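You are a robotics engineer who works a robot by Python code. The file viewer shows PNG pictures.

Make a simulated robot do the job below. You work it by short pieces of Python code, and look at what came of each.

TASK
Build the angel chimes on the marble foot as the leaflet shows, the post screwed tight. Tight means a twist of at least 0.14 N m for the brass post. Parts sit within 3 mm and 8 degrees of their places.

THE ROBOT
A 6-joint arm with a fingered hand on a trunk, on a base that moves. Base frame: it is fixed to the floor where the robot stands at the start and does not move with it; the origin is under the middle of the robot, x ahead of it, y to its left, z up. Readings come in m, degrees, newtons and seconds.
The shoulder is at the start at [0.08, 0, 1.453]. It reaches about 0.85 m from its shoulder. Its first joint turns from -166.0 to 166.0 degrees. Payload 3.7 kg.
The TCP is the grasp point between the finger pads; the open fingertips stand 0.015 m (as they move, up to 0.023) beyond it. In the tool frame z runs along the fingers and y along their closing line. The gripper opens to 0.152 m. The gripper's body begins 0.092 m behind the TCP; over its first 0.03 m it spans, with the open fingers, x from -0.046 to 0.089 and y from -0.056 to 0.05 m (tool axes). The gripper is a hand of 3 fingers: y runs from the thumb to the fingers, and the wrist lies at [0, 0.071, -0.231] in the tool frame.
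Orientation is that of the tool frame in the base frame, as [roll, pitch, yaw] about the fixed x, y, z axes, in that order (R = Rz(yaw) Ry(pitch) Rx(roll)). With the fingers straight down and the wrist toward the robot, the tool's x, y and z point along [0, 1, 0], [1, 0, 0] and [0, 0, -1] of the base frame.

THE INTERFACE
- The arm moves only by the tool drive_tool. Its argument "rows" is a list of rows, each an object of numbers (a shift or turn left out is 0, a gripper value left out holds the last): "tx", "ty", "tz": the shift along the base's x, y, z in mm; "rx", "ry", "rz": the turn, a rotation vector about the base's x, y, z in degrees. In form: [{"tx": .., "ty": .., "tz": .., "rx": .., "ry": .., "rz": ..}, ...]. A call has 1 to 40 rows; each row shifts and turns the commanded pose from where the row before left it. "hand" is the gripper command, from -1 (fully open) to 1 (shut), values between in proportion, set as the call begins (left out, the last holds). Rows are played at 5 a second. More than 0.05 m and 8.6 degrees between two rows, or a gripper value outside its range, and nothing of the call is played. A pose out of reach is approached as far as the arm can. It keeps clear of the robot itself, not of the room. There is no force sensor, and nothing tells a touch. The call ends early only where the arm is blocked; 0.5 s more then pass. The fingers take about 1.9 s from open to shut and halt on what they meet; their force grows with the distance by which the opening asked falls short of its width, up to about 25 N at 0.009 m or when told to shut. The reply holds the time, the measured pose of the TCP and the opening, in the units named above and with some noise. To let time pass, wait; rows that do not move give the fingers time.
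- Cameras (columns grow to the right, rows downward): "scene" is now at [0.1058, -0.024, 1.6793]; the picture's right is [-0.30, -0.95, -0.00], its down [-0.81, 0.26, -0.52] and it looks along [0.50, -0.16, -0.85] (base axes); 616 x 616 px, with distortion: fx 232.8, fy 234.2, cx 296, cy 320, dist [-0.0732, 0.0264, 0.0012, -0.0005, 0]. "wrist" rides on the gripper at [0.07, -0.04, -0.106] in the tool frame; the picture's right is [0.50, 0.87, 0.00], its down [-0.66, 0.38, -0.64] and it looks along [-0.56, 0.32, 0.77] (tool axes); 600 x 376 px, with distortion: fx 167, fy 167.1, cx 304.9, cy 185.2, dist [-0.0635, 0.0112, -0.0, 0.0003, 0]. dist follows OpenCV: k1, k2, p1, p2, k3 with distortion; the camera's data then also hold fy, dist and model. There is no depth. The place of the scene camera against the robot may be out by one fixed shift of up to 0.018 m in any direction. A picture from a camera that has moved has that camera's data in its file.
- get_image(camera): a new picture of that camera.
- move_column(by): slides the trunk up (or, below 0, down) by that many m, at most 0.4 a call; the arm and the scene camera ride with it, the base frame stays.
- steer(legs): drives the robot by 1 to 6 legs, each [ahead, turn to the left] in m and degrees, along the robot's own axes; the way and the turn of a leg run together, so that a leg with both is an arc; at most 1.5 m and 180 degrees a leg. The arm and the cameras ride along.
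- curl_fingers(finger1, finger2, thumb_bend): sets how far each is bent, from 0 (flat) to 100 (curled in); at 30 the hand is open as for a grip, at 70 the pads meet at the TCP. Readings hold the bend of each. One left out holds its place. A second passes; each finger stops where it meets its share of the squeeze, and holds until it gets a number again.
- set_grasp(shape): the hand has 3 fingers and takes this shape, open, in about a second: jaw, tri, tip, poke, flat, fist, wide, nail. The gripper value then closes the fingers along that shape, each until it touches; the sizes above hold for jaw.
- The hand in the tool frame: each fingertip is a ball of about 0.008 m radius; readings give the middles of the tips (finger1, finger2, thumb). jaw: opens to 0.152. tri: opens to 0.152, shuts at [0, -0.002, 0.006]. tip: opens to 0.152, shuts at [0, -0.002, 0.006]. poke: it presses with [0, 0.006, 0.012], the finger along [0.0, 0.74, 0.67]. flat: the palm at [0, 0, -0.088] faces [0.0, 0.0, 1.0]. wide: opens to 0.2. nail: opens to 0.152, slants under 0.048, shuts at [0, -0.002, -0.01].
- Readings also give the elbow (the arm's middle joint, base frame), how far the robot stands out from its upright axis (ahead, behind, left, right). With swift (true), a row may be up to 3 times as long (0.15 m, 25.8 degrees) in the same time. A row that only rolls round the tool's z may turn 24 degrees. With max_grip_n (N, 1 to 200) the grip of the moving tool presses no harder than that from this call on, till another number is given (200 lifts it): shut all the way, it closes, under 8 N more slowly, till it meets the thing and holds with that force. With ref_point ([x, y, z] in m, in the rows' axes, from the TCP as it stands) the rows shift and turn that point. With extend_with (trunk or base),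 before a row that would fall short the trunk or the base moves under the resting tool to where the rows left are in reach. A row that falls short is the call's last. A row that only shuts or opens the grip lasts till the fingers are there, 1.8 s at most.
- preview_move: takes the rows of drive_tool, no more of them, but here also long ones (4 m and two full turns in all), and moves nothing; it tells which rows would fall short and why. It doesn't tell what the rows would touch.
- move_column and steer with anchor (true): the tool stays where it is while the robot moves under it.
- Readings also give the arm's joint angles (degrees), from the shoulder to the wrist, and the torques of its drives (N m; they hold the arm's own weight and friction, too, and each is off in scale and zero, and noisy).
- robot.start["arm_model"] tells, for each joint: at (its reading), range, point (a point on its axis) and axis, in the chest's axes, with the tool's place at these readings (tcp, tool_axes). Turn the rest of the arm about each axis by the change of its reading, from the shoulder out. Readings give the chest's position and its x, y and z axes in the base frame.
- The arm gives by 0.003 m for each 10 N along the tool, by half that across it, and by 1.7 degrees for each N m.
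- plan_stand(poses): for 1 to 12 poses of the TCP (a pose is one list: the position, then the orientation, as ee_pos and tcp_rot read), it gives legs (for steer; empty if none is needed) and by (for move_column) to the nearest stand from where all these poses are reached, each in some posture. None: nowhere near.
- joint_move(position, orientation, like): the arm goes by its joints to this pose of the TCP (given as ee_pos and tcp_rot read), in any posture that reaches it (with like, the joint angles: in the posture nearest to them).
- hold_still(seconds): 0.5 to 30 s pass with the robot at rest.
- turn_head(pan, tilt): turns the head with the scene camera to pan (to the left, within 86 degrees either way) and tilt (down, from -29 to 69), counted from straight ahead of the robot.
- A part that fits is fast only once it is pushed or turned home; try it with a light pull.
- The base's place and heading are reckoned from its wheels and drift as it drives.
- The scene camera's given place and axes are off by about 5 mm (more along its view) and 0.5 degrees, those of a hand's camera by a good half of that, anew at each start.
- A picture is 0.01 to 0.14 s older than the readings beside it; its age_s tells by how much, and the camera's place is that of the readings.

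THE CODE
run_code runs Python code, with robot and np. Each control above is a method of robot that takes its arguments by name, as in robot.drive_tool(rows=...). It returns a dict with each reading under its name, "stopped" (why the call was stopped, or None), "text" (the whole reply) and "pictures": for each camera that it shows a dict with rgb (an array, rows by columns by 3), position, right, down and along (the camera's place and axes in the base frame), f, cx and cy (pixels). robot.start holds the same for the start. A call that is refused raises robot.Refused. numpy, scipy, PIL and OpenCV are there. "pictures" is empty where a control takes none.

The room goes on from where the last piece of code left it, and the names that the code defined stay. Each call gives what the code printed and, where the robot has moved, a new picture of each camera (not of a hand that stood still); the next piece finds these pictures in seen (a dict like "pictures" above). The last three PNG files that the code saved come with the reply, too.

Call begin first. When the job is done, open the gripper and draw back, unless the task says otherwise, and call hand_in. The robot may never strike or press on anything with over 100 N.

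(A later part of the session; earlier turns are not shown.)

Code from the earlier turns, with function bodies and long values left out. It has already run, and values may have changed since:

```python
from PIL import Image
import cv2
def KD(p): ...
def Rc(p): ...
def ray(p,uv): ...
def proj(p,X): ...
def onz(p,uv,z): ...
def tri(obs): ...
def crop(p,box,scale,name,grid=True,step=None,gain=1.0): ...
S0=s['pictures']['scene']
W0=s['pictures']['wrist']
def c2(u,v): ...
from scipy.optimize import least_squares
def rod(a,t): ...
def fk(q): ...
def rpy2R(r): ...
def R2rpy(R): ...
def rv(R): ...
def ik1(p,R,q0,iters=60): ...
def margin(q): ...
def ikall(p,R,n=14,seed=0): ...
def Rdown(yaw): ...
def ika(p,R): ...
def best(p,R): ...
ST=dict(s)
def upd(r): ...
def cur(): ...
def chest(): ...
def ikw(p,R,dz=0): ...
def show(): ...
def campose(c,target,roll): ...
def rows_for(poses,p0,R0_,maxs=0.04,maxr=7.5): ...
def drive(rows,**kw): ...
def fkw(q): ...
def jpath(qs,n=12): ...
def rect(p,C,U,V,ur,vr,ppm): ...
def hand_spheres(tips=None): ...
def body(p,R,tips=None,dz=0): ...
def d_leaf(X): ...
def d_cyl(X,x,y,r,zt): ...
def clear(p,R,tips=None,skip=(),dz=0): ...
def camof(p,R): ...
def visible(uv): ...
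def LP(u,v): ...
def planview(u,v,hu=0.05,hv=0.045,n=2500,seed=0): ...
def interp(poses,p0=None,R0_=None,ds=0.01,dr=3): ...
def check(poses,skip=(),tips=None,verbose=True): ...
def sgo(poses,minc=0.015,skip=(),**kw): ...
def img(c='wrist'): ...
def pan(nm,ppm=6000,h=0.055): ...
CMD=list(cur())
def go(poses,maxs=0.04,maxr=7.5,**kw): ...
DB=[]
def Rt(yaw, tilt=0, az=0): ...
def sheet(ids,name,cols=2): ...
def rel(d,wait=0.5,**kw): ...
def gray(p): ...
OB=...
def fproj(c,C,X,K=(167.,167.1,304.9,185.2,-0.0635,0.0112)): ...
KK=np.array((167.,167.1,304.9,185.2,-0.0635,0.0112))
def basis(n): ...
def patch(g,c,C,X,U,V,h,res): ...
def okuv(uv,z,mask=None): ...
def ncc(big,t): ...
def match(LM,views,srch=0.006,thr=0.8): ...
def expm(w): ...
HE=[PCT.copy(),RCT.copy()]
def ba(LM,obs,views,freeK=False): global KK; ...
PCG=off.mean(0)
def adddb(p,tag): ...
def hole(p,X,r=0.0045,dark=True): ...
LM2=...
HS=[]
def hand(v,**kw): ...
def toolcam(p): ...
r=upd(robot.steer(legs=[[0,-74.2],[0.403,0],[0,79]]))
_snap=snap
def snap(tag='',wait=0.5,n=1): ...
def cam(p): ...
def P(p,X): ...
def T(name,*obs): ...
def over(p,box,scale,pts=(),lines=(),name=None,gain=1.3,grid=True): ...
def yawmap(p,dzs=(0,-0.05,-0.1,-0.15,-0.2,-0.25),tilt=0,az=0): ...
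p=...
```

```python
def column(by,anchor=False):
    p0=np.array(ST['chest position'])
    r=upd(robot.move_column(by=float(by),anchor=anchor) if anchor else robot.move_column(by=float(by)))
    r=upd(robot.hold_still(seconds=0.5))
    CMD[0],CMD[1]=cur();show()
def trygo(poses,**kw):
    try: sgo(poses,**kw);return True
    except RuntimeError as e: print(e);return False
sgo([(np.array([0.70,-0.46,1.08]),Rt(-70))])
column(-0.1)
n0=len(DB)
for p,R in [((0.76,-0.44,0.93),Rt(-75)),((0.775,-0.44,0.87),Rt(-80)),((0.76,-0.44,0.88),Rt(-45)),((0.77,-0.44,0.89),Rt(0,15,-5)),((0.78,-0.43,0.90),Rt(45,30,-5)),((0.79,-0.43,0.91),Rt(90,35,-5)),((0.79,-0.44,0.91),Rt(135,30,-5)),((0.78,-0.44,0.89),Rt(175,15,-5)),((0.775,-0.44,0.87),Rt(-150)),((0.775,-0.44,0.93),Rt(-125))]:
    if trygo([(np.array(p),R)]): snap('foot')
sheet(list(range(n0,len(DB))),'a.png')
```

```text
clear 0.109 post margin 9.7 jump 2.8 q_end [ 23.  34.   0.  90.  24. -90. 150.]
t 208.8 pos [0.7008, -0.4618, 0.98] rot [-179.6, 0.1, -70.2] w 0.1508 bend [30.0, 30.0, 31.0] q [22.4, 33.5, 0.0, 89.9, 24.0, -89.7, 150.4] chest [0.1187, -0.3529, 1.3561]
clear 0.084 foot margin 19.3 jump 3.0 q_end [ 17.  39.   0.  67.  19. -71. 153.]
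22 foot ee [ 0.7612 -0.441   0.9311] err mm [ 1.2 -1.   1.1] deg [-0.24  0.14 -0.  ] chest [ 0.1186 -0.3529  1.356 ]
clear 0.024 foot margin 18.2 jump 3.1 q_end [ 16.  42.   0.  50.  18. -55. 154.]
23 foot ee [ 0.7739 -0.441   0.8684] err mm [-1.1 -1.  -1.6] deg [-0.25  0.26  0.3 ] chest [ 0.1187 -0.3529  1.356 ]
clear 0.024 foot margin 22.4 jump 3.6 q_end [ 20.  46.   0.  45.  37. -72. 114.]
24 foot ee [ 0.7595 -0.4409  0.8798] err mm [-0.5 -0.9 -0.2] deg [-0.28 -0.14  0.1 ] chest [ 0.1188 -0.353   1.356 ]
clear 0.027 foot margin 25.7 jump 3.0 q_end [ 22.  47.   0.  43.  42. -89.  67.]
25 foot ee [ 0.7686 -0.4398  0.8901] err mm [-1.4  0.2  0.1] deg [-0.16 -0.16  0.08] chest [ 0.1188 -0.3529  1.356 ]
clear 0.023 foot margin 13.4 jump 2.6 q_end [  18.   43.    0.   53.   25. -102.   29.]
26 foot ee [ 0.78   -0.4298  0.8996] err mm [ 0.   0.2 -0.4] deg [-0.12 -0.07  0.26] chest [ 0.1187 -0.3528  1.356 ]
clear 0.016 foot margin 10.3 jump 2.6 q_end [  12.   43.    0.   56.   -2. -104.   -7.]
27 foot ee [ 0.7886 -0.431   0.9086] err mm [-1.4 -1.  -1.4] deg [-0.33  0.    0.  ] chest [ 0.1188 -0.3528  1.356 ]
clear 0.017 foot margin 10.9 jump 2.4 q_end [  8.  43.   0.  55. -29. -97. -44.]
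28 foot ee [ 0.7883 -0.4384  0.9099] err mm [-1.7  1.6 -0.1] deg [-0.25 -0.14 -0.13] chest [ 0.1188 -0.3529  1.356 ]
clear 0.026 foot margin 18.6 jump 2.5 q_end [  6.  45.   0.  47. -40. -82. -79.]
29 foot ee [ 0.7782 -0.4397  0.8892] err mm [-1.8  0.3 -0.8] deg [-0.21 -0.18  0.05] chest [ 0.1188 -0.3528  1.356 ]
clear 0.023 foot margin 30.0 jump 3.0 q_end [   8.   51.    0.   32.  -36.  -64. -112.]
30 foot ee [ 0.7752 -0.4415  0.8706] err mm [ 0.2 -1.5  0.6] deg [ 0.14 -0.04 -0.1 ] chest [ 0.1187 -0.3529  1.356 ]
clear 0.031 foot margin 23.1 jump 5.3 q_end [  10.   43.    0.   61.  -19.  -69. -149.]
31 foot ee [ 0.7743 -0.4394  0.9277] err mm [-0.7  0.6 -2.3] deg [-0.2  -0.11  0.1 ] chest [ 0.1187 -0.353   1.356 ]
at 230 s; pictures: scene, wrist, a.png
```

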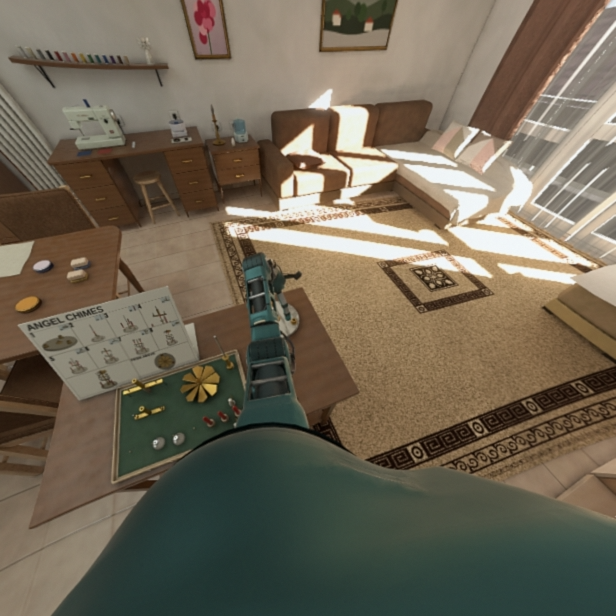

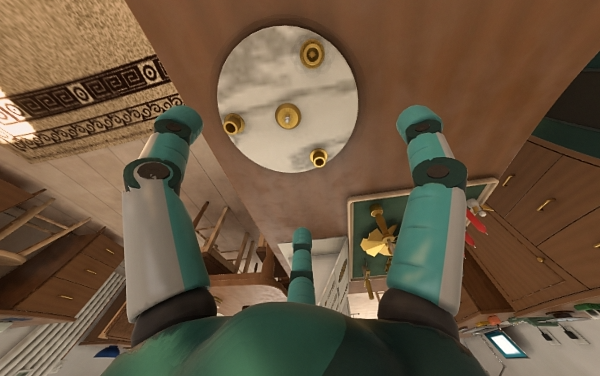

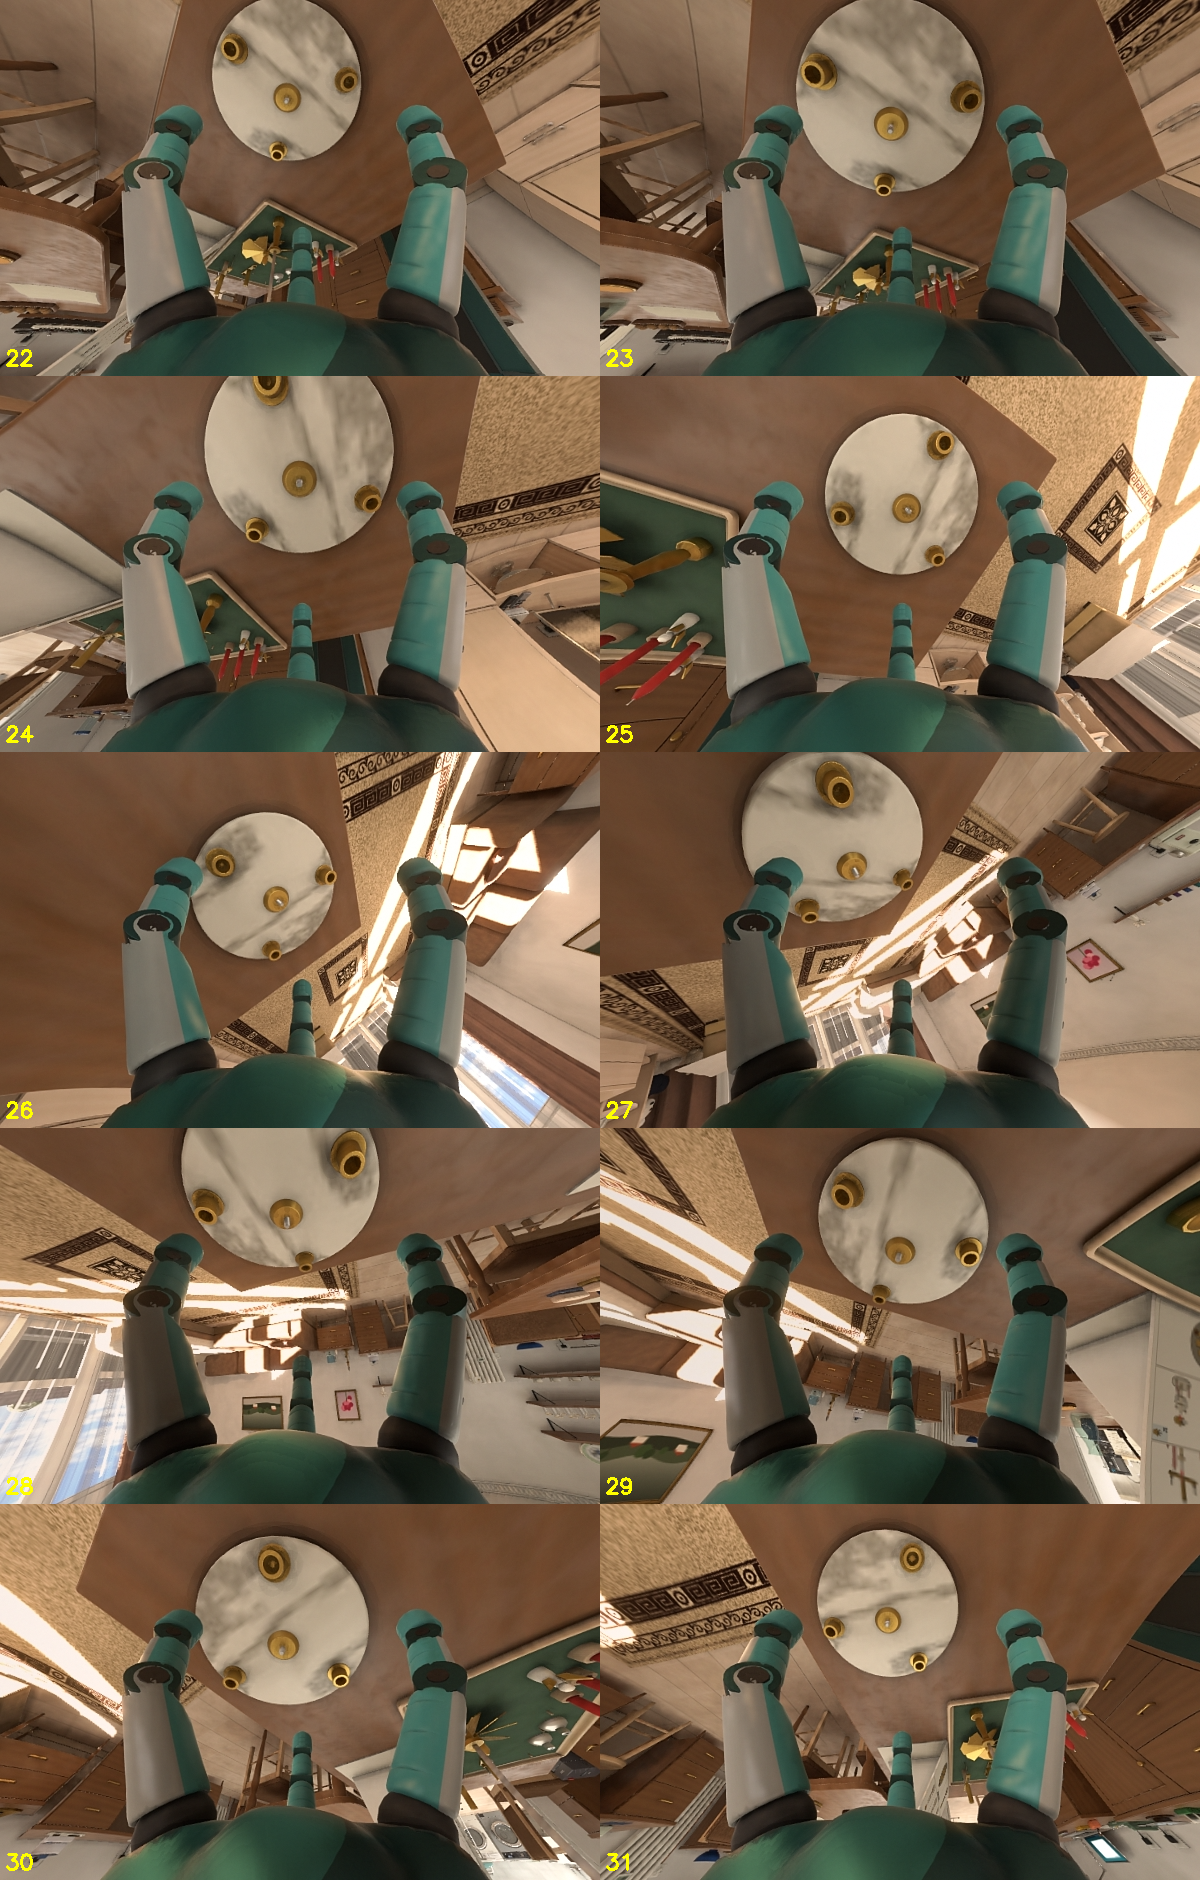

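```python
crop(DB[23],(190,0,395,205),5.5,'a.png',gain=1.2)
crop(DB[28],(175,0,390,155),6,'b.png',gain=1.2)
```

```text
at 230 s; pictures: a.png, b.png
```

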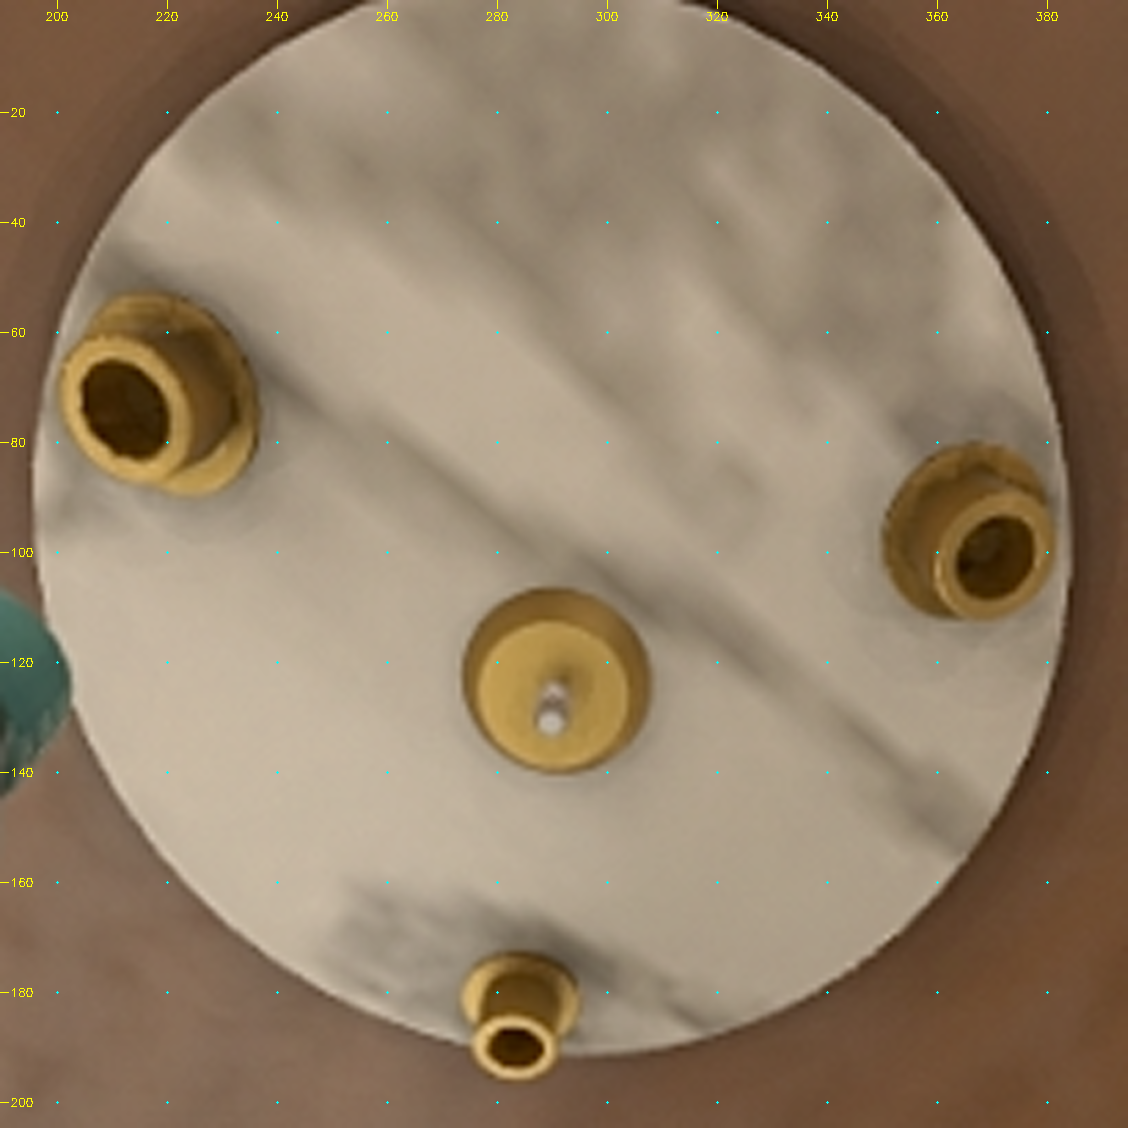

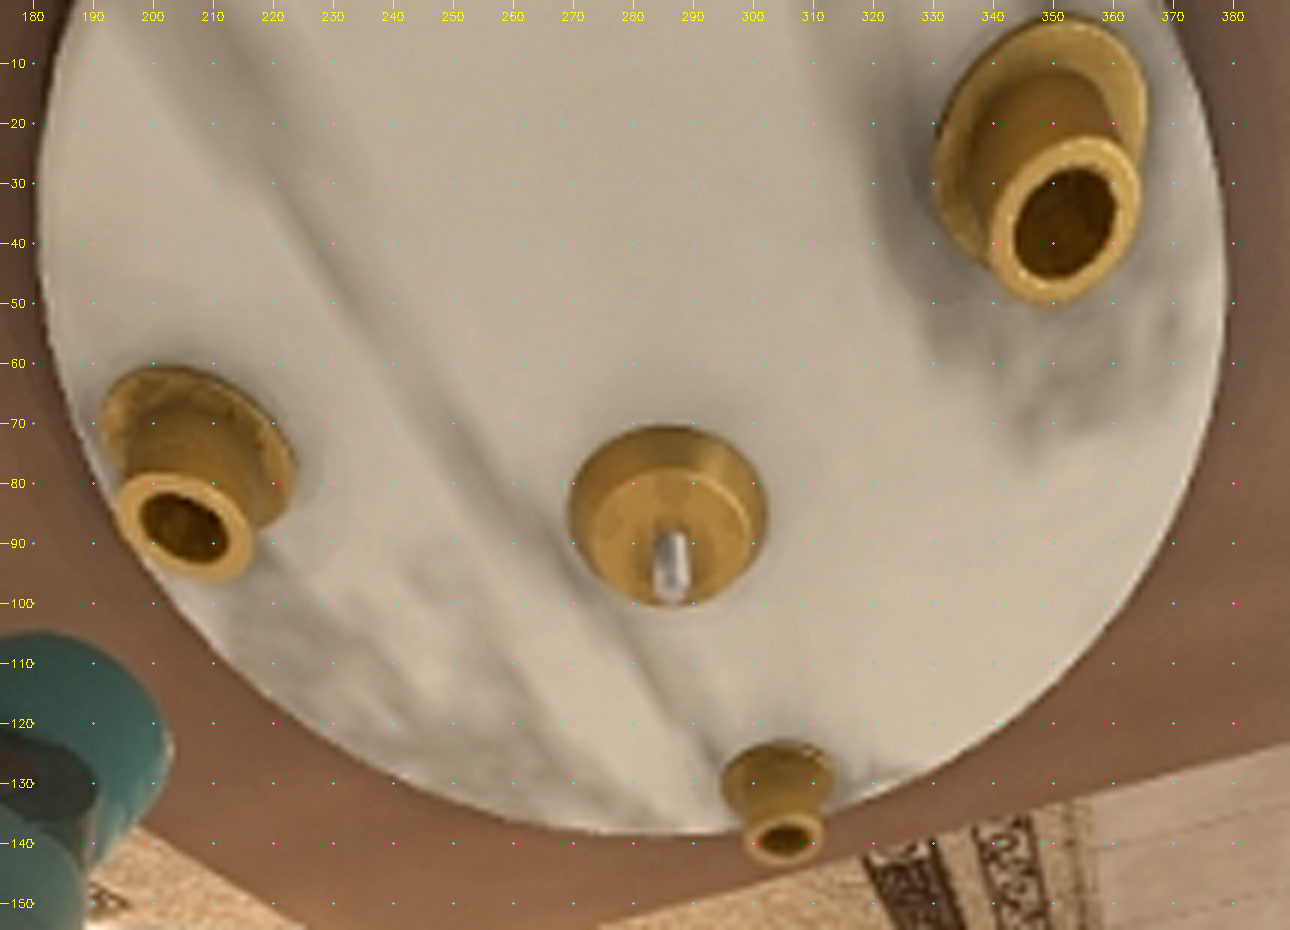

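```python
from scipy.ndimage import map_coordinates,gaussian_filter1d
def chan(p,ch):
    k='ch_'+ch
    if k not in p:
        a=p['rgb'].astype(np.float32);r,g,b=a[...,0],a[...,1],a[...,2]
        p[k]={'y':.3*r+.59*g+.11*b,'b':b,'r':r,'g':g,'yel':(r+g)/2-b,'red':r-g,'rb':r-b}[ch]
    return p[k]
def tealmask(p):
    if 'tm' not in p:
        a=cv2.GaussianBlur(p['rgb'],(3,3),0).astype(np.float32);r,g,b=a[...,0],a[...,1],a[...,2]
        m=((g>r*1.15)&(b>r*1.1)).astype(np.uint8);p['tm']=cv2.dilate(m,np.ones((5,5),np.uint8))
    return p['tm']
def circ(c,r,n=36,ax=(0,0,1),a0=0,a1=2*np.pi):
    U,V=basis(ax);a=np.linspace(a0,a1,n,endpoint=False);d=np.cos(a)[:,None]*U+np.sin(a)[:,None]*V
    t=-np.sin(a)[:,None]*U+np.cos(a)[:,None]*V
    return np.array(c)+r*d,d,t
def findedges(p,X,dirs,tang,ch,sign,w,minc=6):
    uv,z=fproj(p['c'],p['C'],X,KK);ut=fproj(p['c'],p['C'],X+tang*1e-4,KK)[0]-uv;uo=fproj(p['c'],p['C'],X+dirs*1e-4,KK)[0]-uv
    n=np.c_[-ut[:,1],ut[:,0]];n/=np.linalg.norm(n,axis=1)[:,None]+1e-12;n*=np.sign((n*uo).sum(1))[:,None]
    ss=np.arange(-w-1,w+1.01,0.25);S=uv[:,None,:]+ss[None,:,None]*n[:,None,:]
    ok=(z>0.02)&(S.min((1,2))>1)&(S[...,0].max(1)<598)&(S[...,1].max(1)<374)
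    Si=np.clip(S,0,[599,375]).astype(int);ok&=tealmask(p)[Si[...,1],Si[...,0]].max(1)==0
    if p.get('mask') is not None: ok&=p['mask'][Si[...,1],Si[...,0]].min(1)>0
    pr=map_coordinates(chan(p,ch),[S[...,1],S[...,0]],order=3,mode='nearest')
    g=gaussian_filter1d(pr,1.5,axis=1,order=1)*4;g=np.abs(g) if sign==0 else g*sign
    k=np.argmax(g[:,3:-3],1)+3;i=np.arange(len(k));a,b,c=g[i,k-1],g[i,k],g[i,k+1]
    ok&=(b>minc)&(b>=a)&(b>=c)
    d=ss[k]+0.25*.5*(a-c)/(a-2*b+c-1e-9)
    return ok,uv+d[:,None]*n,n
def fit(model,x0,sx,ids,ws=(5,3,2),spos=0.0006,srot=0.07,store=True,verbose=True,sig=0.25):
    # model(x,p)-> list of (X,dirs,tang,ch,sign); x dict of params; sx dict of prior sigmas (free ones)
    names=list(sx);x=dict(x0);nv=len(ids);v=np.zeros((nv,6));PS=[DB[i] for i in ids]
    def setp(v):
        out=[]
        for p,d in zip(PS,v):
            Rv=expm(d[3:])@p['R'];q=dict(c=p['ee']+d[:3]+Rv@HE[0],C=Rv@HE[1],R=Rv,t=p['ee']+d[:3],id=p['id']);out.append(q)
        return out
    for k,p in enumerate(PS):
        if 'dv' in p: v[k]=p['dv']
    for w in ws:
        Q=setp(v);E=[]
        for p,q in zip(PS,Q):
            for ch in {f[3] for f in model(x,q)}: chan(p,ch)
            tealmask(p);pp=dict(p);pp.update(q)
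            E.append([findedges(pp,*f,w) for f in model(x,q)])
        def f(z):
            xx=dict(x0);xx.update({n:x0[n]+z[i]*1e-3 for i,n in enumerate(names)});vv=z[len(names):].reshape(nv,6)*1e-3
            res=[]
            for q,e in zip(setp(vv),E):
                for ft,(ok,pt,n) in zip(model(xx,q),e):
                    if ok.any(): res.append(((fproj(q['c'],q['C'],ft[0][ok],KK)[0]-pt[ok])*n[ok]).sum(1)/sig)
            r=np.concatenate(res) if res else np.zeros(0)
            r=np.sign(r)*np.sqrt(np.log1p(r*r))
            return np.r_[r,[z[i]*1e-3/sx[n] for i,n in enumerate(names)],(vv[:,:3]/spos).ravel(),(vv[:,3:]/np.radians(srot)).ravel()]
        z0=np.r_[[(x[n]-x0[n])*1e3 for n in names],v.ravel()*1e3]
        r=least_squares(f,z0,method='lm',max_nfev=25*len(z0))
        x.update({n:x0[n]+r.x[i]*1e-3 for i,n in enumerate(names)});v=r.x[len(names):].reshape(nv,6)*1e-3
    sd=np.sqrt(np.diag(np.linalg.inv(r.jac.T@r.jac)));ne=len(r.fun)-len(z0)
    if verbose:
        print('edges',ne,'med px %.3f'%(np.median(np.abs(r.fun[:ne]))*sig if ne else -1),' '.join('%s=%.4f(%.2f)'%(n,x[n],sd[i]) for i,n in enumerate(names)))
        if verbose>1: print(np.c_[v[:,:3]*1e3,np.degrees(v[:,3:])].round(2))
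    if store:
        for p,q,d in zip(PS,setp(v),v): p['c']=q['c'];p['C']=q['C'];p['dv']=d;p['t']=q['t'];p['Rt']=q['R']
    return x
def mlines(model,x,p):
    q=dict(c=p['c'],C=p['C'],R=p.get('Rt',p['R']),t=p.get('t',p['ee']),id=p['id']);return [f[0] for f in model(x,q)]
A=T('A',(23,(283.4,190)),(28,(352,36.5)));B=T('B',(23,(370.6,101)),(28,(205.3,87.5)));Cc=T('C',(23,(212.5,74)),(28,(305.5,139.3)));St=T('stud',(23,(289.8,130.6)),(28,(286.6,97.7)))
def mfoot(x,q):
    F=[];c=np.array([x['x'],x['y'],x['z']])
    X,d,t=circ(c,x['R'],72);k=((X-q['c'])*d).sum(1)>0.005 if 'k' not in q else None
    kk=FK.setdefault(q['id'],k);F.append((X[kk],d[kk],t[kk],'b',-1))
    for i in range(3):
        a=x['a']+i*2*np.pi/3;F.append(circ([x['x']+x['rc']*np.cos(a),x['y']+x['rc']*np.sin(a),x['zc']],x['ri'],20)+('r',1))
    F.append(circ(c+[0,0,x['db']],x['rb'],24)+('b',1))
    return F
FK={}
c=(A+B+Cc)/3;print(c,[np.linalg.norm((u-c)[:2]) for u in (A,B,Cc)])
FT=dict(x=c[0],y=c[1],z=c[2]-0.017,R=0.096,a=np.arctan2(*(Cc-c)[[1,0]]),rc=0.081,zc=c[2],ri=0.0062,rb=0.017,db=0.0)
fid=list(range(22,32))
FT=fit(mfoot,FT,dict(x=.01,y=.01,z=.01,R=.01,a=.1,rc=.01,zc=.01,ri=.002,rb=.003,db=.002),fid,ws=(5,3,1.5),verbose=2)
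over(DB[23],(190,0,395,205),5,[St],mlines(mfoot,FT,DB[23]),'a.png');
```

```text
A [ 0.754  -0.3823  0.8169] [[0.2, -0.2], [0.4, 0.2]]
B [ 0.7569 -0.5141  0.8172] [[0.5, -0.1], [0.5, -0.0]]
C [ 0.8693 -0.4457  0.8171] [[0.4, -0.2], [0.2, 0.1]]
stud [ 0.7935 -0.4475  0.8164] [[0.5, -0.2], [0.5, 0.2]]
[ 0.7934 -0.4474  0.8171] [np.float64(0.07605744320077092), np.float64(0.07607882647998969), np.float64(0.07594248383701092)]
edges 1429 med px 0.089 x=0.7935(0.21) y=-0.4476(0.19) z=0.7978(0.47) R=0.0945(0.21) a=0.0228(0.46) rc=0.0759(0.17) zc=0.8171(0.42) ri=0.0063(0.02) rb=0.0179(0.04) db=0.0015(0.09)
[[-0.4  -0.34  0.26  0.03 -0.01  0.03]
 [-0.13 -0.64 -0.2  -0.02 -0.03  0.02]
 [ 0.1   0.04  0.16 -0.02 -0.02 -0.05]
 [ 0.12 -0.15 -0.45  0.04  0.02  0.02]
 [-0.4  -0.32  0.41 -0.04 -0.   -0.03]
 [ 0.15  0.6   0.18  0.08 -0.06  0.06]
 [ 0.25  0.07 -0.54  0.08  0.01  0.07]
 [ 0.72  0.79 -0.13  0.14 -0.01 -0.11]
 [-0.41  0.08  0.16 -0.02  0.06 -0.01]
 [-0.   -0.13  0.17  0.04  0.03  0.01]]
at 230 s; pictures: a.png
```

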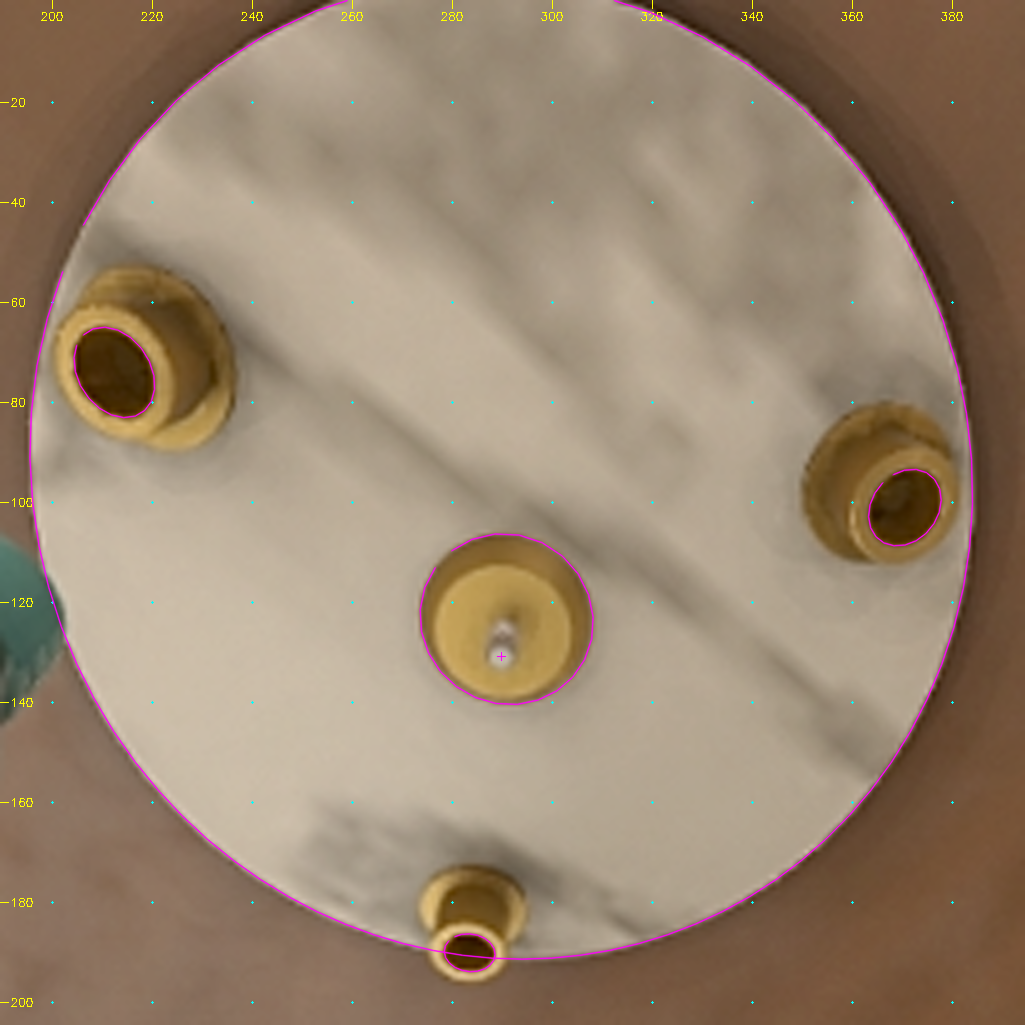

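```python
OB['foot']=(0.7935,-0.4476,0.096,0.818)
r=hand(0.3)
sgo([(np.array([0.72,-0.42,0.96]),Rt(-130))])
column(0.05)
n0=len(DB)
for p,R in [((0.64,-0.35,0.93),Rt(-150)),((0.56,-0.33,0.93),Rt(170,20,5)),((0.56,-0.33,1.04),Rt(170,30,5)),((0.625,-0.25,1.045),Rt(-150)),((0.633,-0.24,1.04),Rt(-100))]:
    if trygo([(np.array(p),R)]): snap('post')
sheet(list(range(n0,len(DB))),'a.png')
```

```text
clear 0.100 foot margin 23.4 jump 3.8 q_end [   8.   34.    0.   84.  -22.  -86. -148.]
t 235.0 pos [0.7185, -0.4179, 1.0066] rot [-180.0, -0.2, -129.7] w 0.0528 bend [56.0, 56.0, 56.0] q [7.8, 34.4, 0.0, 84.4, -21.9, -85.7, -147.8] chest [0.118, -0.3525, 1.4042]
clear 0.043 post margin 21.2 jump 2.4 q_end [  -4.   21.    0.   90.  -36.  -94. -119.]
32 post ee [ 0.6382 -0.3511  0.9324] err mm [-1.8 -1.1  2.4] deg [-0.04 -0.14 -0.3 ] chest [ 0.1179 -0.3524  1.4042]
clear 0.042 post margin 3.4 jump 3.4 q_end [ -11.    4.    0.  113.  -41. -112.  -75.]
33 post ee [ 0.5609 -0.3314  0.9303] err mm [ 0.9 -1.4  0.3] deg [-0.15 -0.39 -0.01] chest [ 0.118  -0.3524  1.4042]
clear 0.062 post margin -6.3 jump 2.0 q_end [ -12.    7.    0.  134.  -49. -121.  -86.]
path not safe
clear -0.009 post margin -1.9 jump 3.6 q_end [ -17.   31.    0.  101.  -44. -117. -124.]
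path not safe
clear -0.004 post margin 4.5 jump 3.0 q_end [ -13.   25.    0.  110.  -17.  -99. -160.]
path not safe
at 240 s; pictures: scene, wrist, a.png
```

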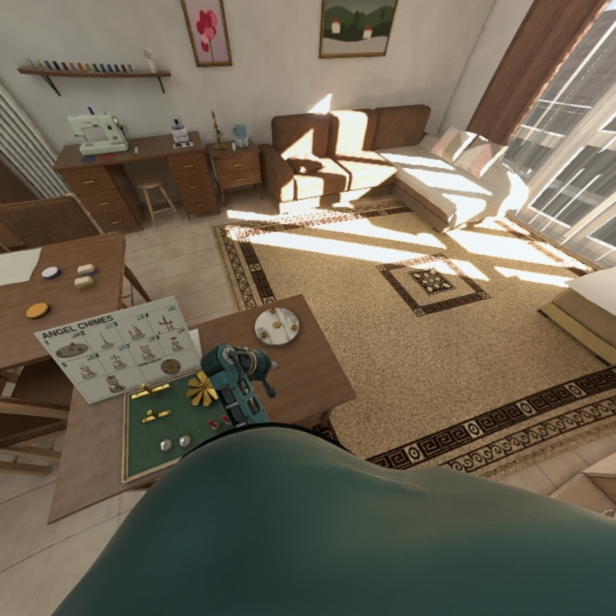

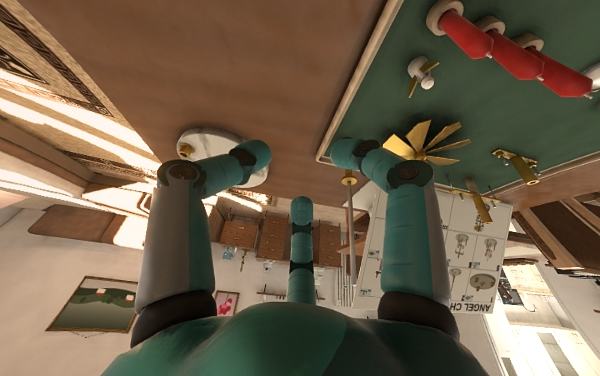

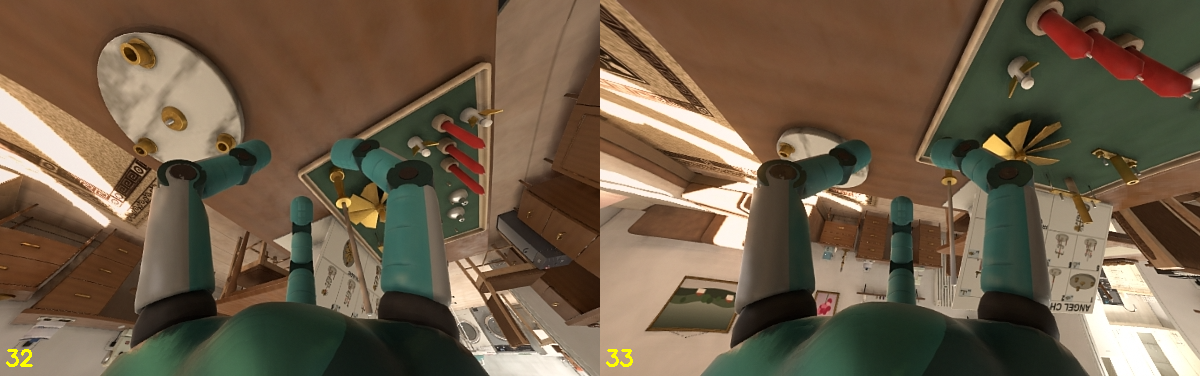

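```python
sgo([(np.array([0.60,-0.35,0.97]),Rt(-140)),(np.array([0.62,-0.34,1.04]),Rt(-130))])
n0=len(DB)
for p,R in [((0.64,-0.27,1.04),Rt(-138)),((0.635,-0.24,1.04),Rt(-138)),((0.635,-0.24,1.04),Rt(-95)),((0.635,-0.24,1.04),Rt(-117))]:
    if trygo([(np.array(p),R)]): snap('post')
Image.fromarray(np.hstack([crop(DB[i],(250,50,350,210),4,None,gain=1.2) for i in range(n0,len(DB))])).save('a.png')
crop(DB[32],(310,160,400,320),6,'b.png',gain=1.2);
```

```text
clear 0.044 post margin 4.6 jump 3.7 q_end [  -3.   23.    0.  113.  -29. -106. -147.]
clear 0.017 post margin 6.1 jump 1.8 q_end [ -13.   29.    0.  103.  -37. -109. -133.]
34 post ee [ 0.643  -0.2711  1.0407] err mm [ 3.  -1.1  0.7] deg [-0.  -0.  -0.3] chest [ 0.1189 -0.3524  1.4029]
clear 0.019 post margin 4.4 jump 1.1 q_end [ -17.   30.    0.  101.  -39. -111. -130.]
35 post ee [ 0.6377 -0.239   1.04  ] err mm [2.7 1.  0. ] deg [-0.  -0.  -0.3] chest [ 0.1189 -0.3519  1.4029]
clear 0.022 post margin 5.7 jump 2.3 q_end [ -12.   25.    0.  111.  -13.  -98. -164.]
36 post ee [ 0.6352 -0.2405  1.0405] err mm [ 0.2 -0.5  0.5] deg [-0.  -0.  -0.4] chest [ 0.119  -0.3523  1.4029]
clear 0.024 post margin 10.8 jump 2.2 q_end [ -16.   27.    0.  107.  -28. -103. -146.]
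37 post ee [ 0.6354 -0.2408  1.0405] err mm [ 0.4 -0.8  0.5] deg [-0.05 -0.09 -0.2 ] chest [ 0.119  -0.3522  1.4029]
at 250 s; pictures: scene, wrist, a.png, b.png
```

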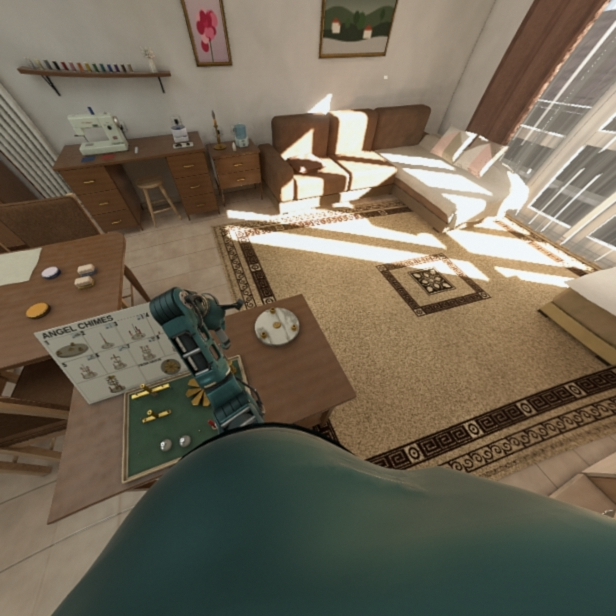

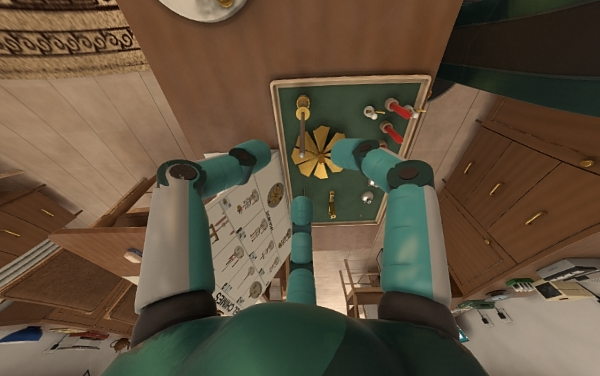

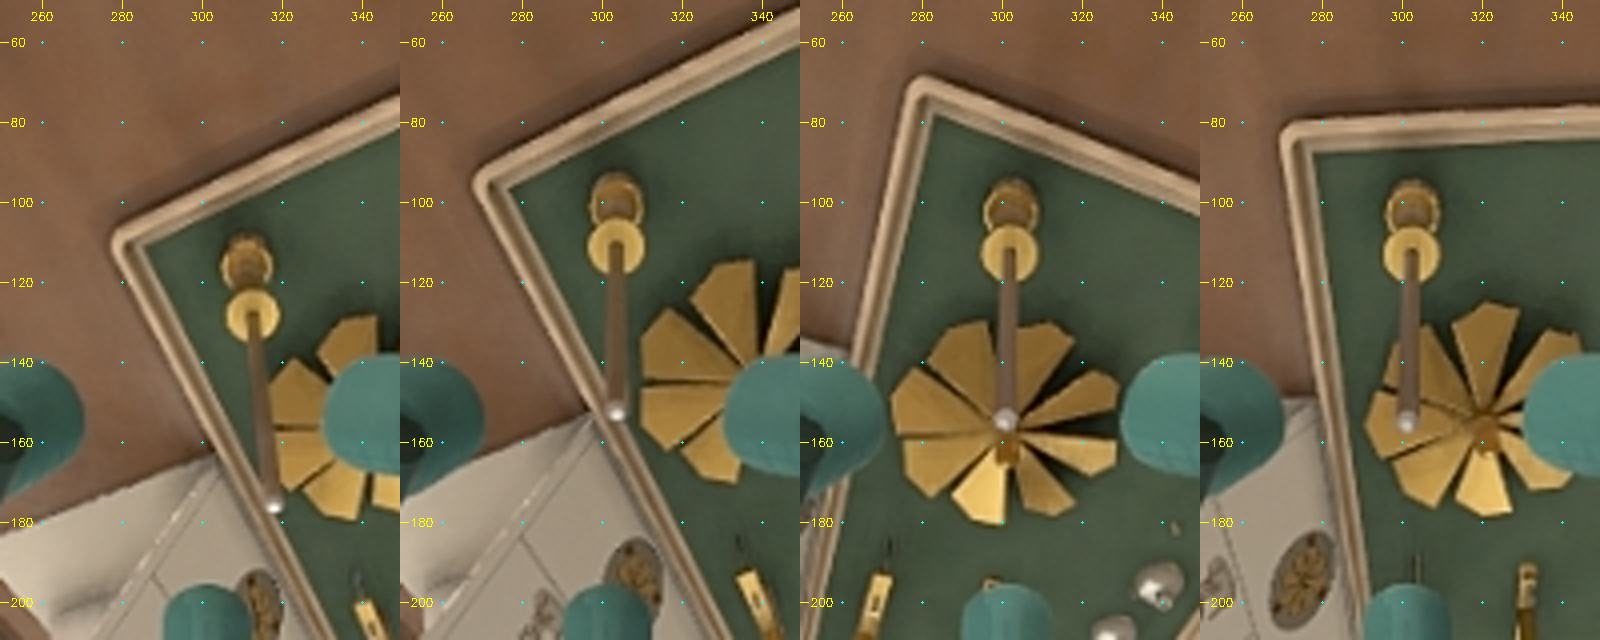

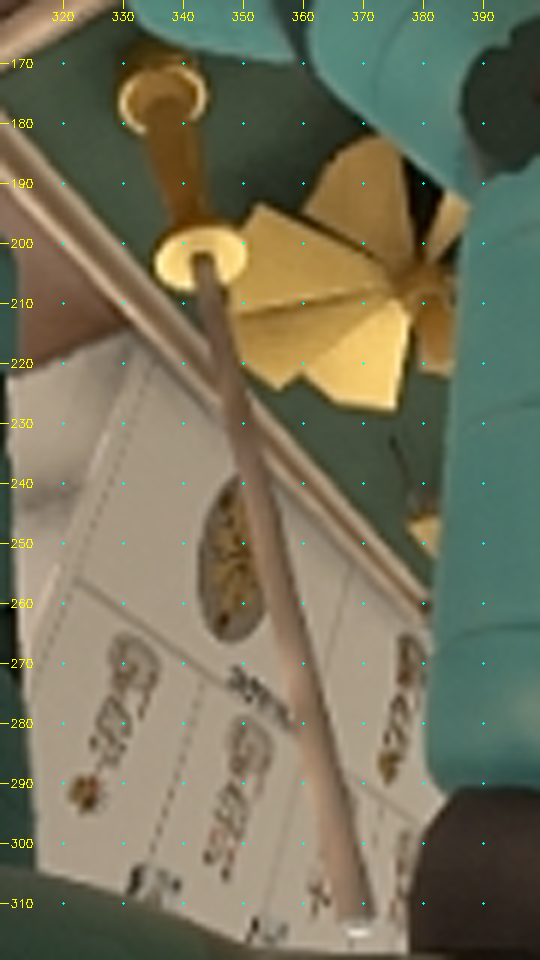

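```python
tp=T('tip',(34,(318,176.2)),(35,(303.6,152.8)),(36,(300.9,154.6)),(37,(301.3,155.3)),(32,(369,313.5)))
cl=T('collar',(34,(312.7,128.4)),(35,(303.5,111.3)),(36,(301.8,112.8)),(37,(302.4,113)),(32,(343,202.5)))
bs=T('base top',(34,(311.2,116.6)),(35,(303.6,101.5)),(36,(302,103)),(37,(302.7,103)),(32,(336.5,176.3)))
def sil(a,b,r,c,n=12,r2=None):
    a=np.array(a,float);b=np.array(b,float);u=(b-a)/np.linalg.norm(b-a);w=c-a;w=w-u*(w@u);D_=np.linalg.norm(w);w/=D_;sd=np.cross(u,w)
    out=[];tt=np.linspace(0,1,n)[:,None];rr=r+tt*((r if r2 is None else r2)-r)
    for sg in (1,-1):
        d=w*(r/D_)+sg*sd*np.sqrt(1-(r/D_)**2)
        out.append((a+(b-a)*tt+rr*d,np.tile(d,(n,1)),np.tile(u,(n,1))))
    return out
def mpost(x,q):
    c=np.array([x['x'],x['y'],x['zc']]);u=np.array([x['ax'],x['ay'],1.])
    F=[circ(c,x['rc'],24)+('r',-1)]
    for f in sil(c+u*0.02,c+u*0.12,x['rr'],q['c'],20): F.append(f+('y',0))
    return F
PO=dict(x=cl[0],y=cl[1],zc=cl[2],ax=0,ay=0,rc=0.011,rr=0.0025)
PO=fit(mpost,PO,dict(x=.01,y=.01,zc=.01,ax=.002,ay=.002,rc=.003,rr=.001),[32,33,34,35,36,37],ws=(2,1.5),verbose=2)
c=np.array([PO['x'],PO['y'],0])
L=[circ(c+[0,0,z],r)[0] for z,r in ((0.7845,0.0125),(0.80,0.0125),(tp[2],0.0025))]
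over(DB[32],(310,160,400,320),6,[],mlines(mpost,PO,DB[32])+L,'a.png');
over(DB[37],(280,85,325,165),10,[],mlines(mpost,PO,DB[37])+L,'b.png');
```

```text
tip [ 0.6347 -0.2385  1.0008] [[-0.0, 0.1], [0.3, 0.3], [-0.1, 0.2], [0.1, -0.6], [-0.2, 0.1]]
collar [ 0.6348 -0.2386  0.8669] [[-0.0, 0.1], [0.3, 0.3], [0.1, -0.1], [-0.0, -0.3], [-0.2, 0.0]]
base top [ 0.6349 -0.2385  0.8039] [[0.1, 0.1], [0.1, 0.3], [0.1, -0.2], [-0.1, -0.2], [-0.1, 0.0]]
edges 362 med px 0.096 x=0.6347(0.29) y=-0.2378(0.39) zc=0.8661(0.68) ax=-0.0010(0.81) ay=0.0013(1.38) rc=0.0110(0.05) rr=0.0030(0.03)
[[-0.03 -0.4  -0.41 -0.01  0.03  0.  ]
 [ 0.25  0.1   0.39  0.02 -0.   -0.  ]
 [-0.32  0.27  0.07  0.01 -0.02  0.  ]
 [-0.23  0.64  0.06  0.03  0.03 -0.  ]
 [ 0.22 -0.09  0.01  0.01 -0.03 -0.  ]
 [ 0.11 -0.52 -0.1  -0.02  0.01 -0.  ]]
at 250 s; pictures: a.png, b.png
```

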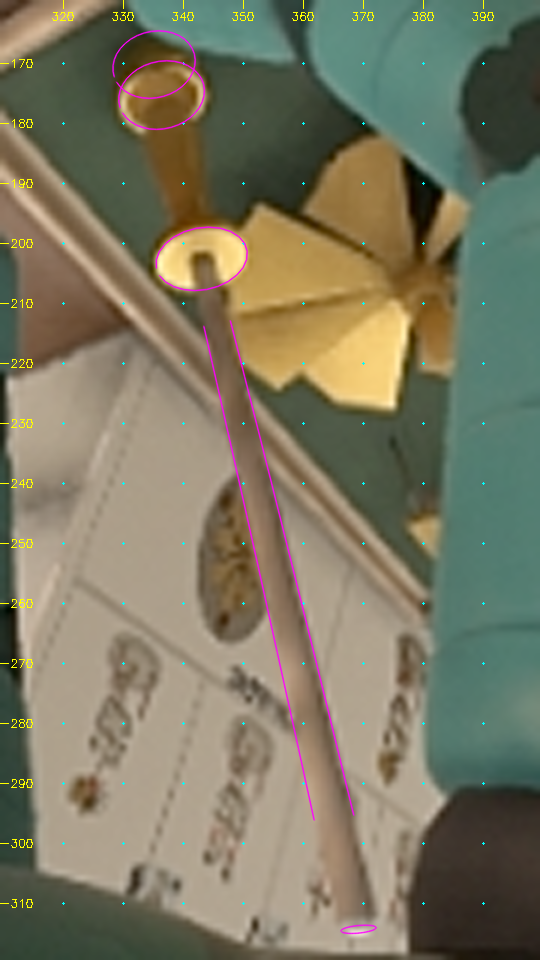

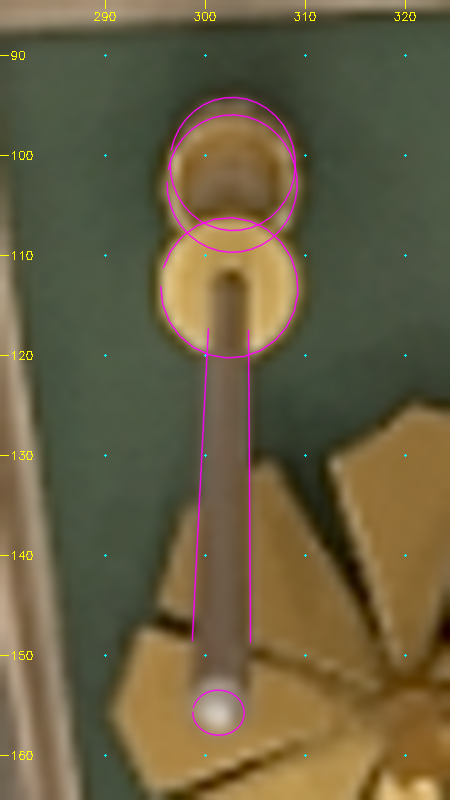

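```python
def look(model=None,x=None,tag='',ws=(3,1.5),n=1):
    p=snap(tag,n=n)
    if model is not None: fit(model,x,{},[p['id']],ws=ws,verbose=False,spos=0.0005)
    else: p['t']=p['ee'];p['Rt']=p['R']
    return p
def servo(tp,R,model=None,x=None,tol=0.0005,tolz=0.001,n=4,tag='servo',rot=True):
    tp=np.array(tp,float)
    for k in range(n+1):
        p=look(model,x,tag);e=tp-p['t'];er=rv(R@p['Rt'].T)
        print('   off mm',(e*1000).round(2),'deg',np.degrees(er).round(2))
        if (np.hypot(e[0],e[1])<tol and abs(e[2])<tolz and (not rot or np.degrees(np.linalg.norm(er))<0.25)) or k==n: break
        assert np.linalg.norm(e)<0.008
        go([(CMD[0]+e*0.85,expm(er*0.8)@CMD[1] if rot else CMD[1])])
    return p
r=hand(0.65)
Rg=Rt(-122)
pp=np.array([PO['x'],PO['y']-0.0002,0])
go([(pp+[0,0,1.03],Rg)])
p=servo(pp+[0,0,1.03],Rg,mpost,PO,tol=0.001,tolz=0.002)
check([(CMD[0]-[0,0,0.103],CMD[1])],skip=('post',))
go([(CMD[0]-[0,0,0.06],CMD[1])],maxs=0.012)
p=servo(pp+[0,0,0.97],Rg,mpost,PO,tol=0.001,tolz=0.002)
over(p,(250,90,355,260),6,[pp+[0,0,1.001]],mlines(mpost,PO,p),'a.png');
```

```text
38 servo ee [ 0.6347 -0.2376  1.0302] err mm [-0.   0.4  0.2] deg [-0.12  0.19 -0.1 ] chest [ 0.119  -0.3521  1.4029]
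   off mm [ 0.03  0.8  -0.07] deg [ 0.12 -0.23  0.1 ]
39 servo ee [ 0.6358 -0.2371  1.0298] err mm [ 1.1  0.3 -0.1] deg [ 0.27  0.19 -0.08] chest [ 0.119  -0.3522  1.4029]
   off mm [-0.44  0.11 -0.24] deg [-0.3  -0.01 -0.  ]
40 servo ee [ 0.6358 -0.2371  1.0297] err mm [ 1.4  0.2 -0. ] deg [ 0.51  0.2  -0.08] chest [ 0.119  -0.3522  1.4029]
   off mm [-0.37  0.11 -0.18] deg [-0.3 -0.  -0. ]
41 servo ee [ 0.6336 -0.2388  1.0304] err mm [-0.4 -1.6  0.8] deg [0.17 0.21 0.02] chest [ 0.119  -0.3523  1.4029]
   off mm [ 0.68  0.98 -0.5 ] deg [ 0.21 -0.02 -0.1 ]
42 servo ee [ 0.634  -0.2382  1.0306] err mm [-0.6 -1.8  1.4] deg [0.   0.23 0.1 ] chest [ 0.119  -0.3522  1.4029]
   off mm [-0.07  0.03 -0.46] deg [ 0.28 -0.06 -0.1 ]
clear 0.066 fan margin 13.2 jump 1.6 q_end [ -17.   20.    0.   92.  -31.  -86. -131.]
43 servo ee [ 0.6356 -0.2391  0.9704] err mm [ 1.  -2.7  1.2] deg [0.   0.23 0.1 ] chest [ 0.1189 -0.3522  1.4029]
   off mm [ 0.8   0.84 -0.88] deg [ 0.23 -0.03 -0.1 ]
44 servo ee [ 0.6358 -0.2382  0.9697] err mm [ 0.5 -2.6  1.3] deg [0.16 0.04 0.08] chest [ 0.1189 -0.3523  1.4029]
   off mm [-0.81 -0.01  0.23] deg [-0.12  0.16  0.  ]
at 258 s; pictures: scene, wrist, a.png
```

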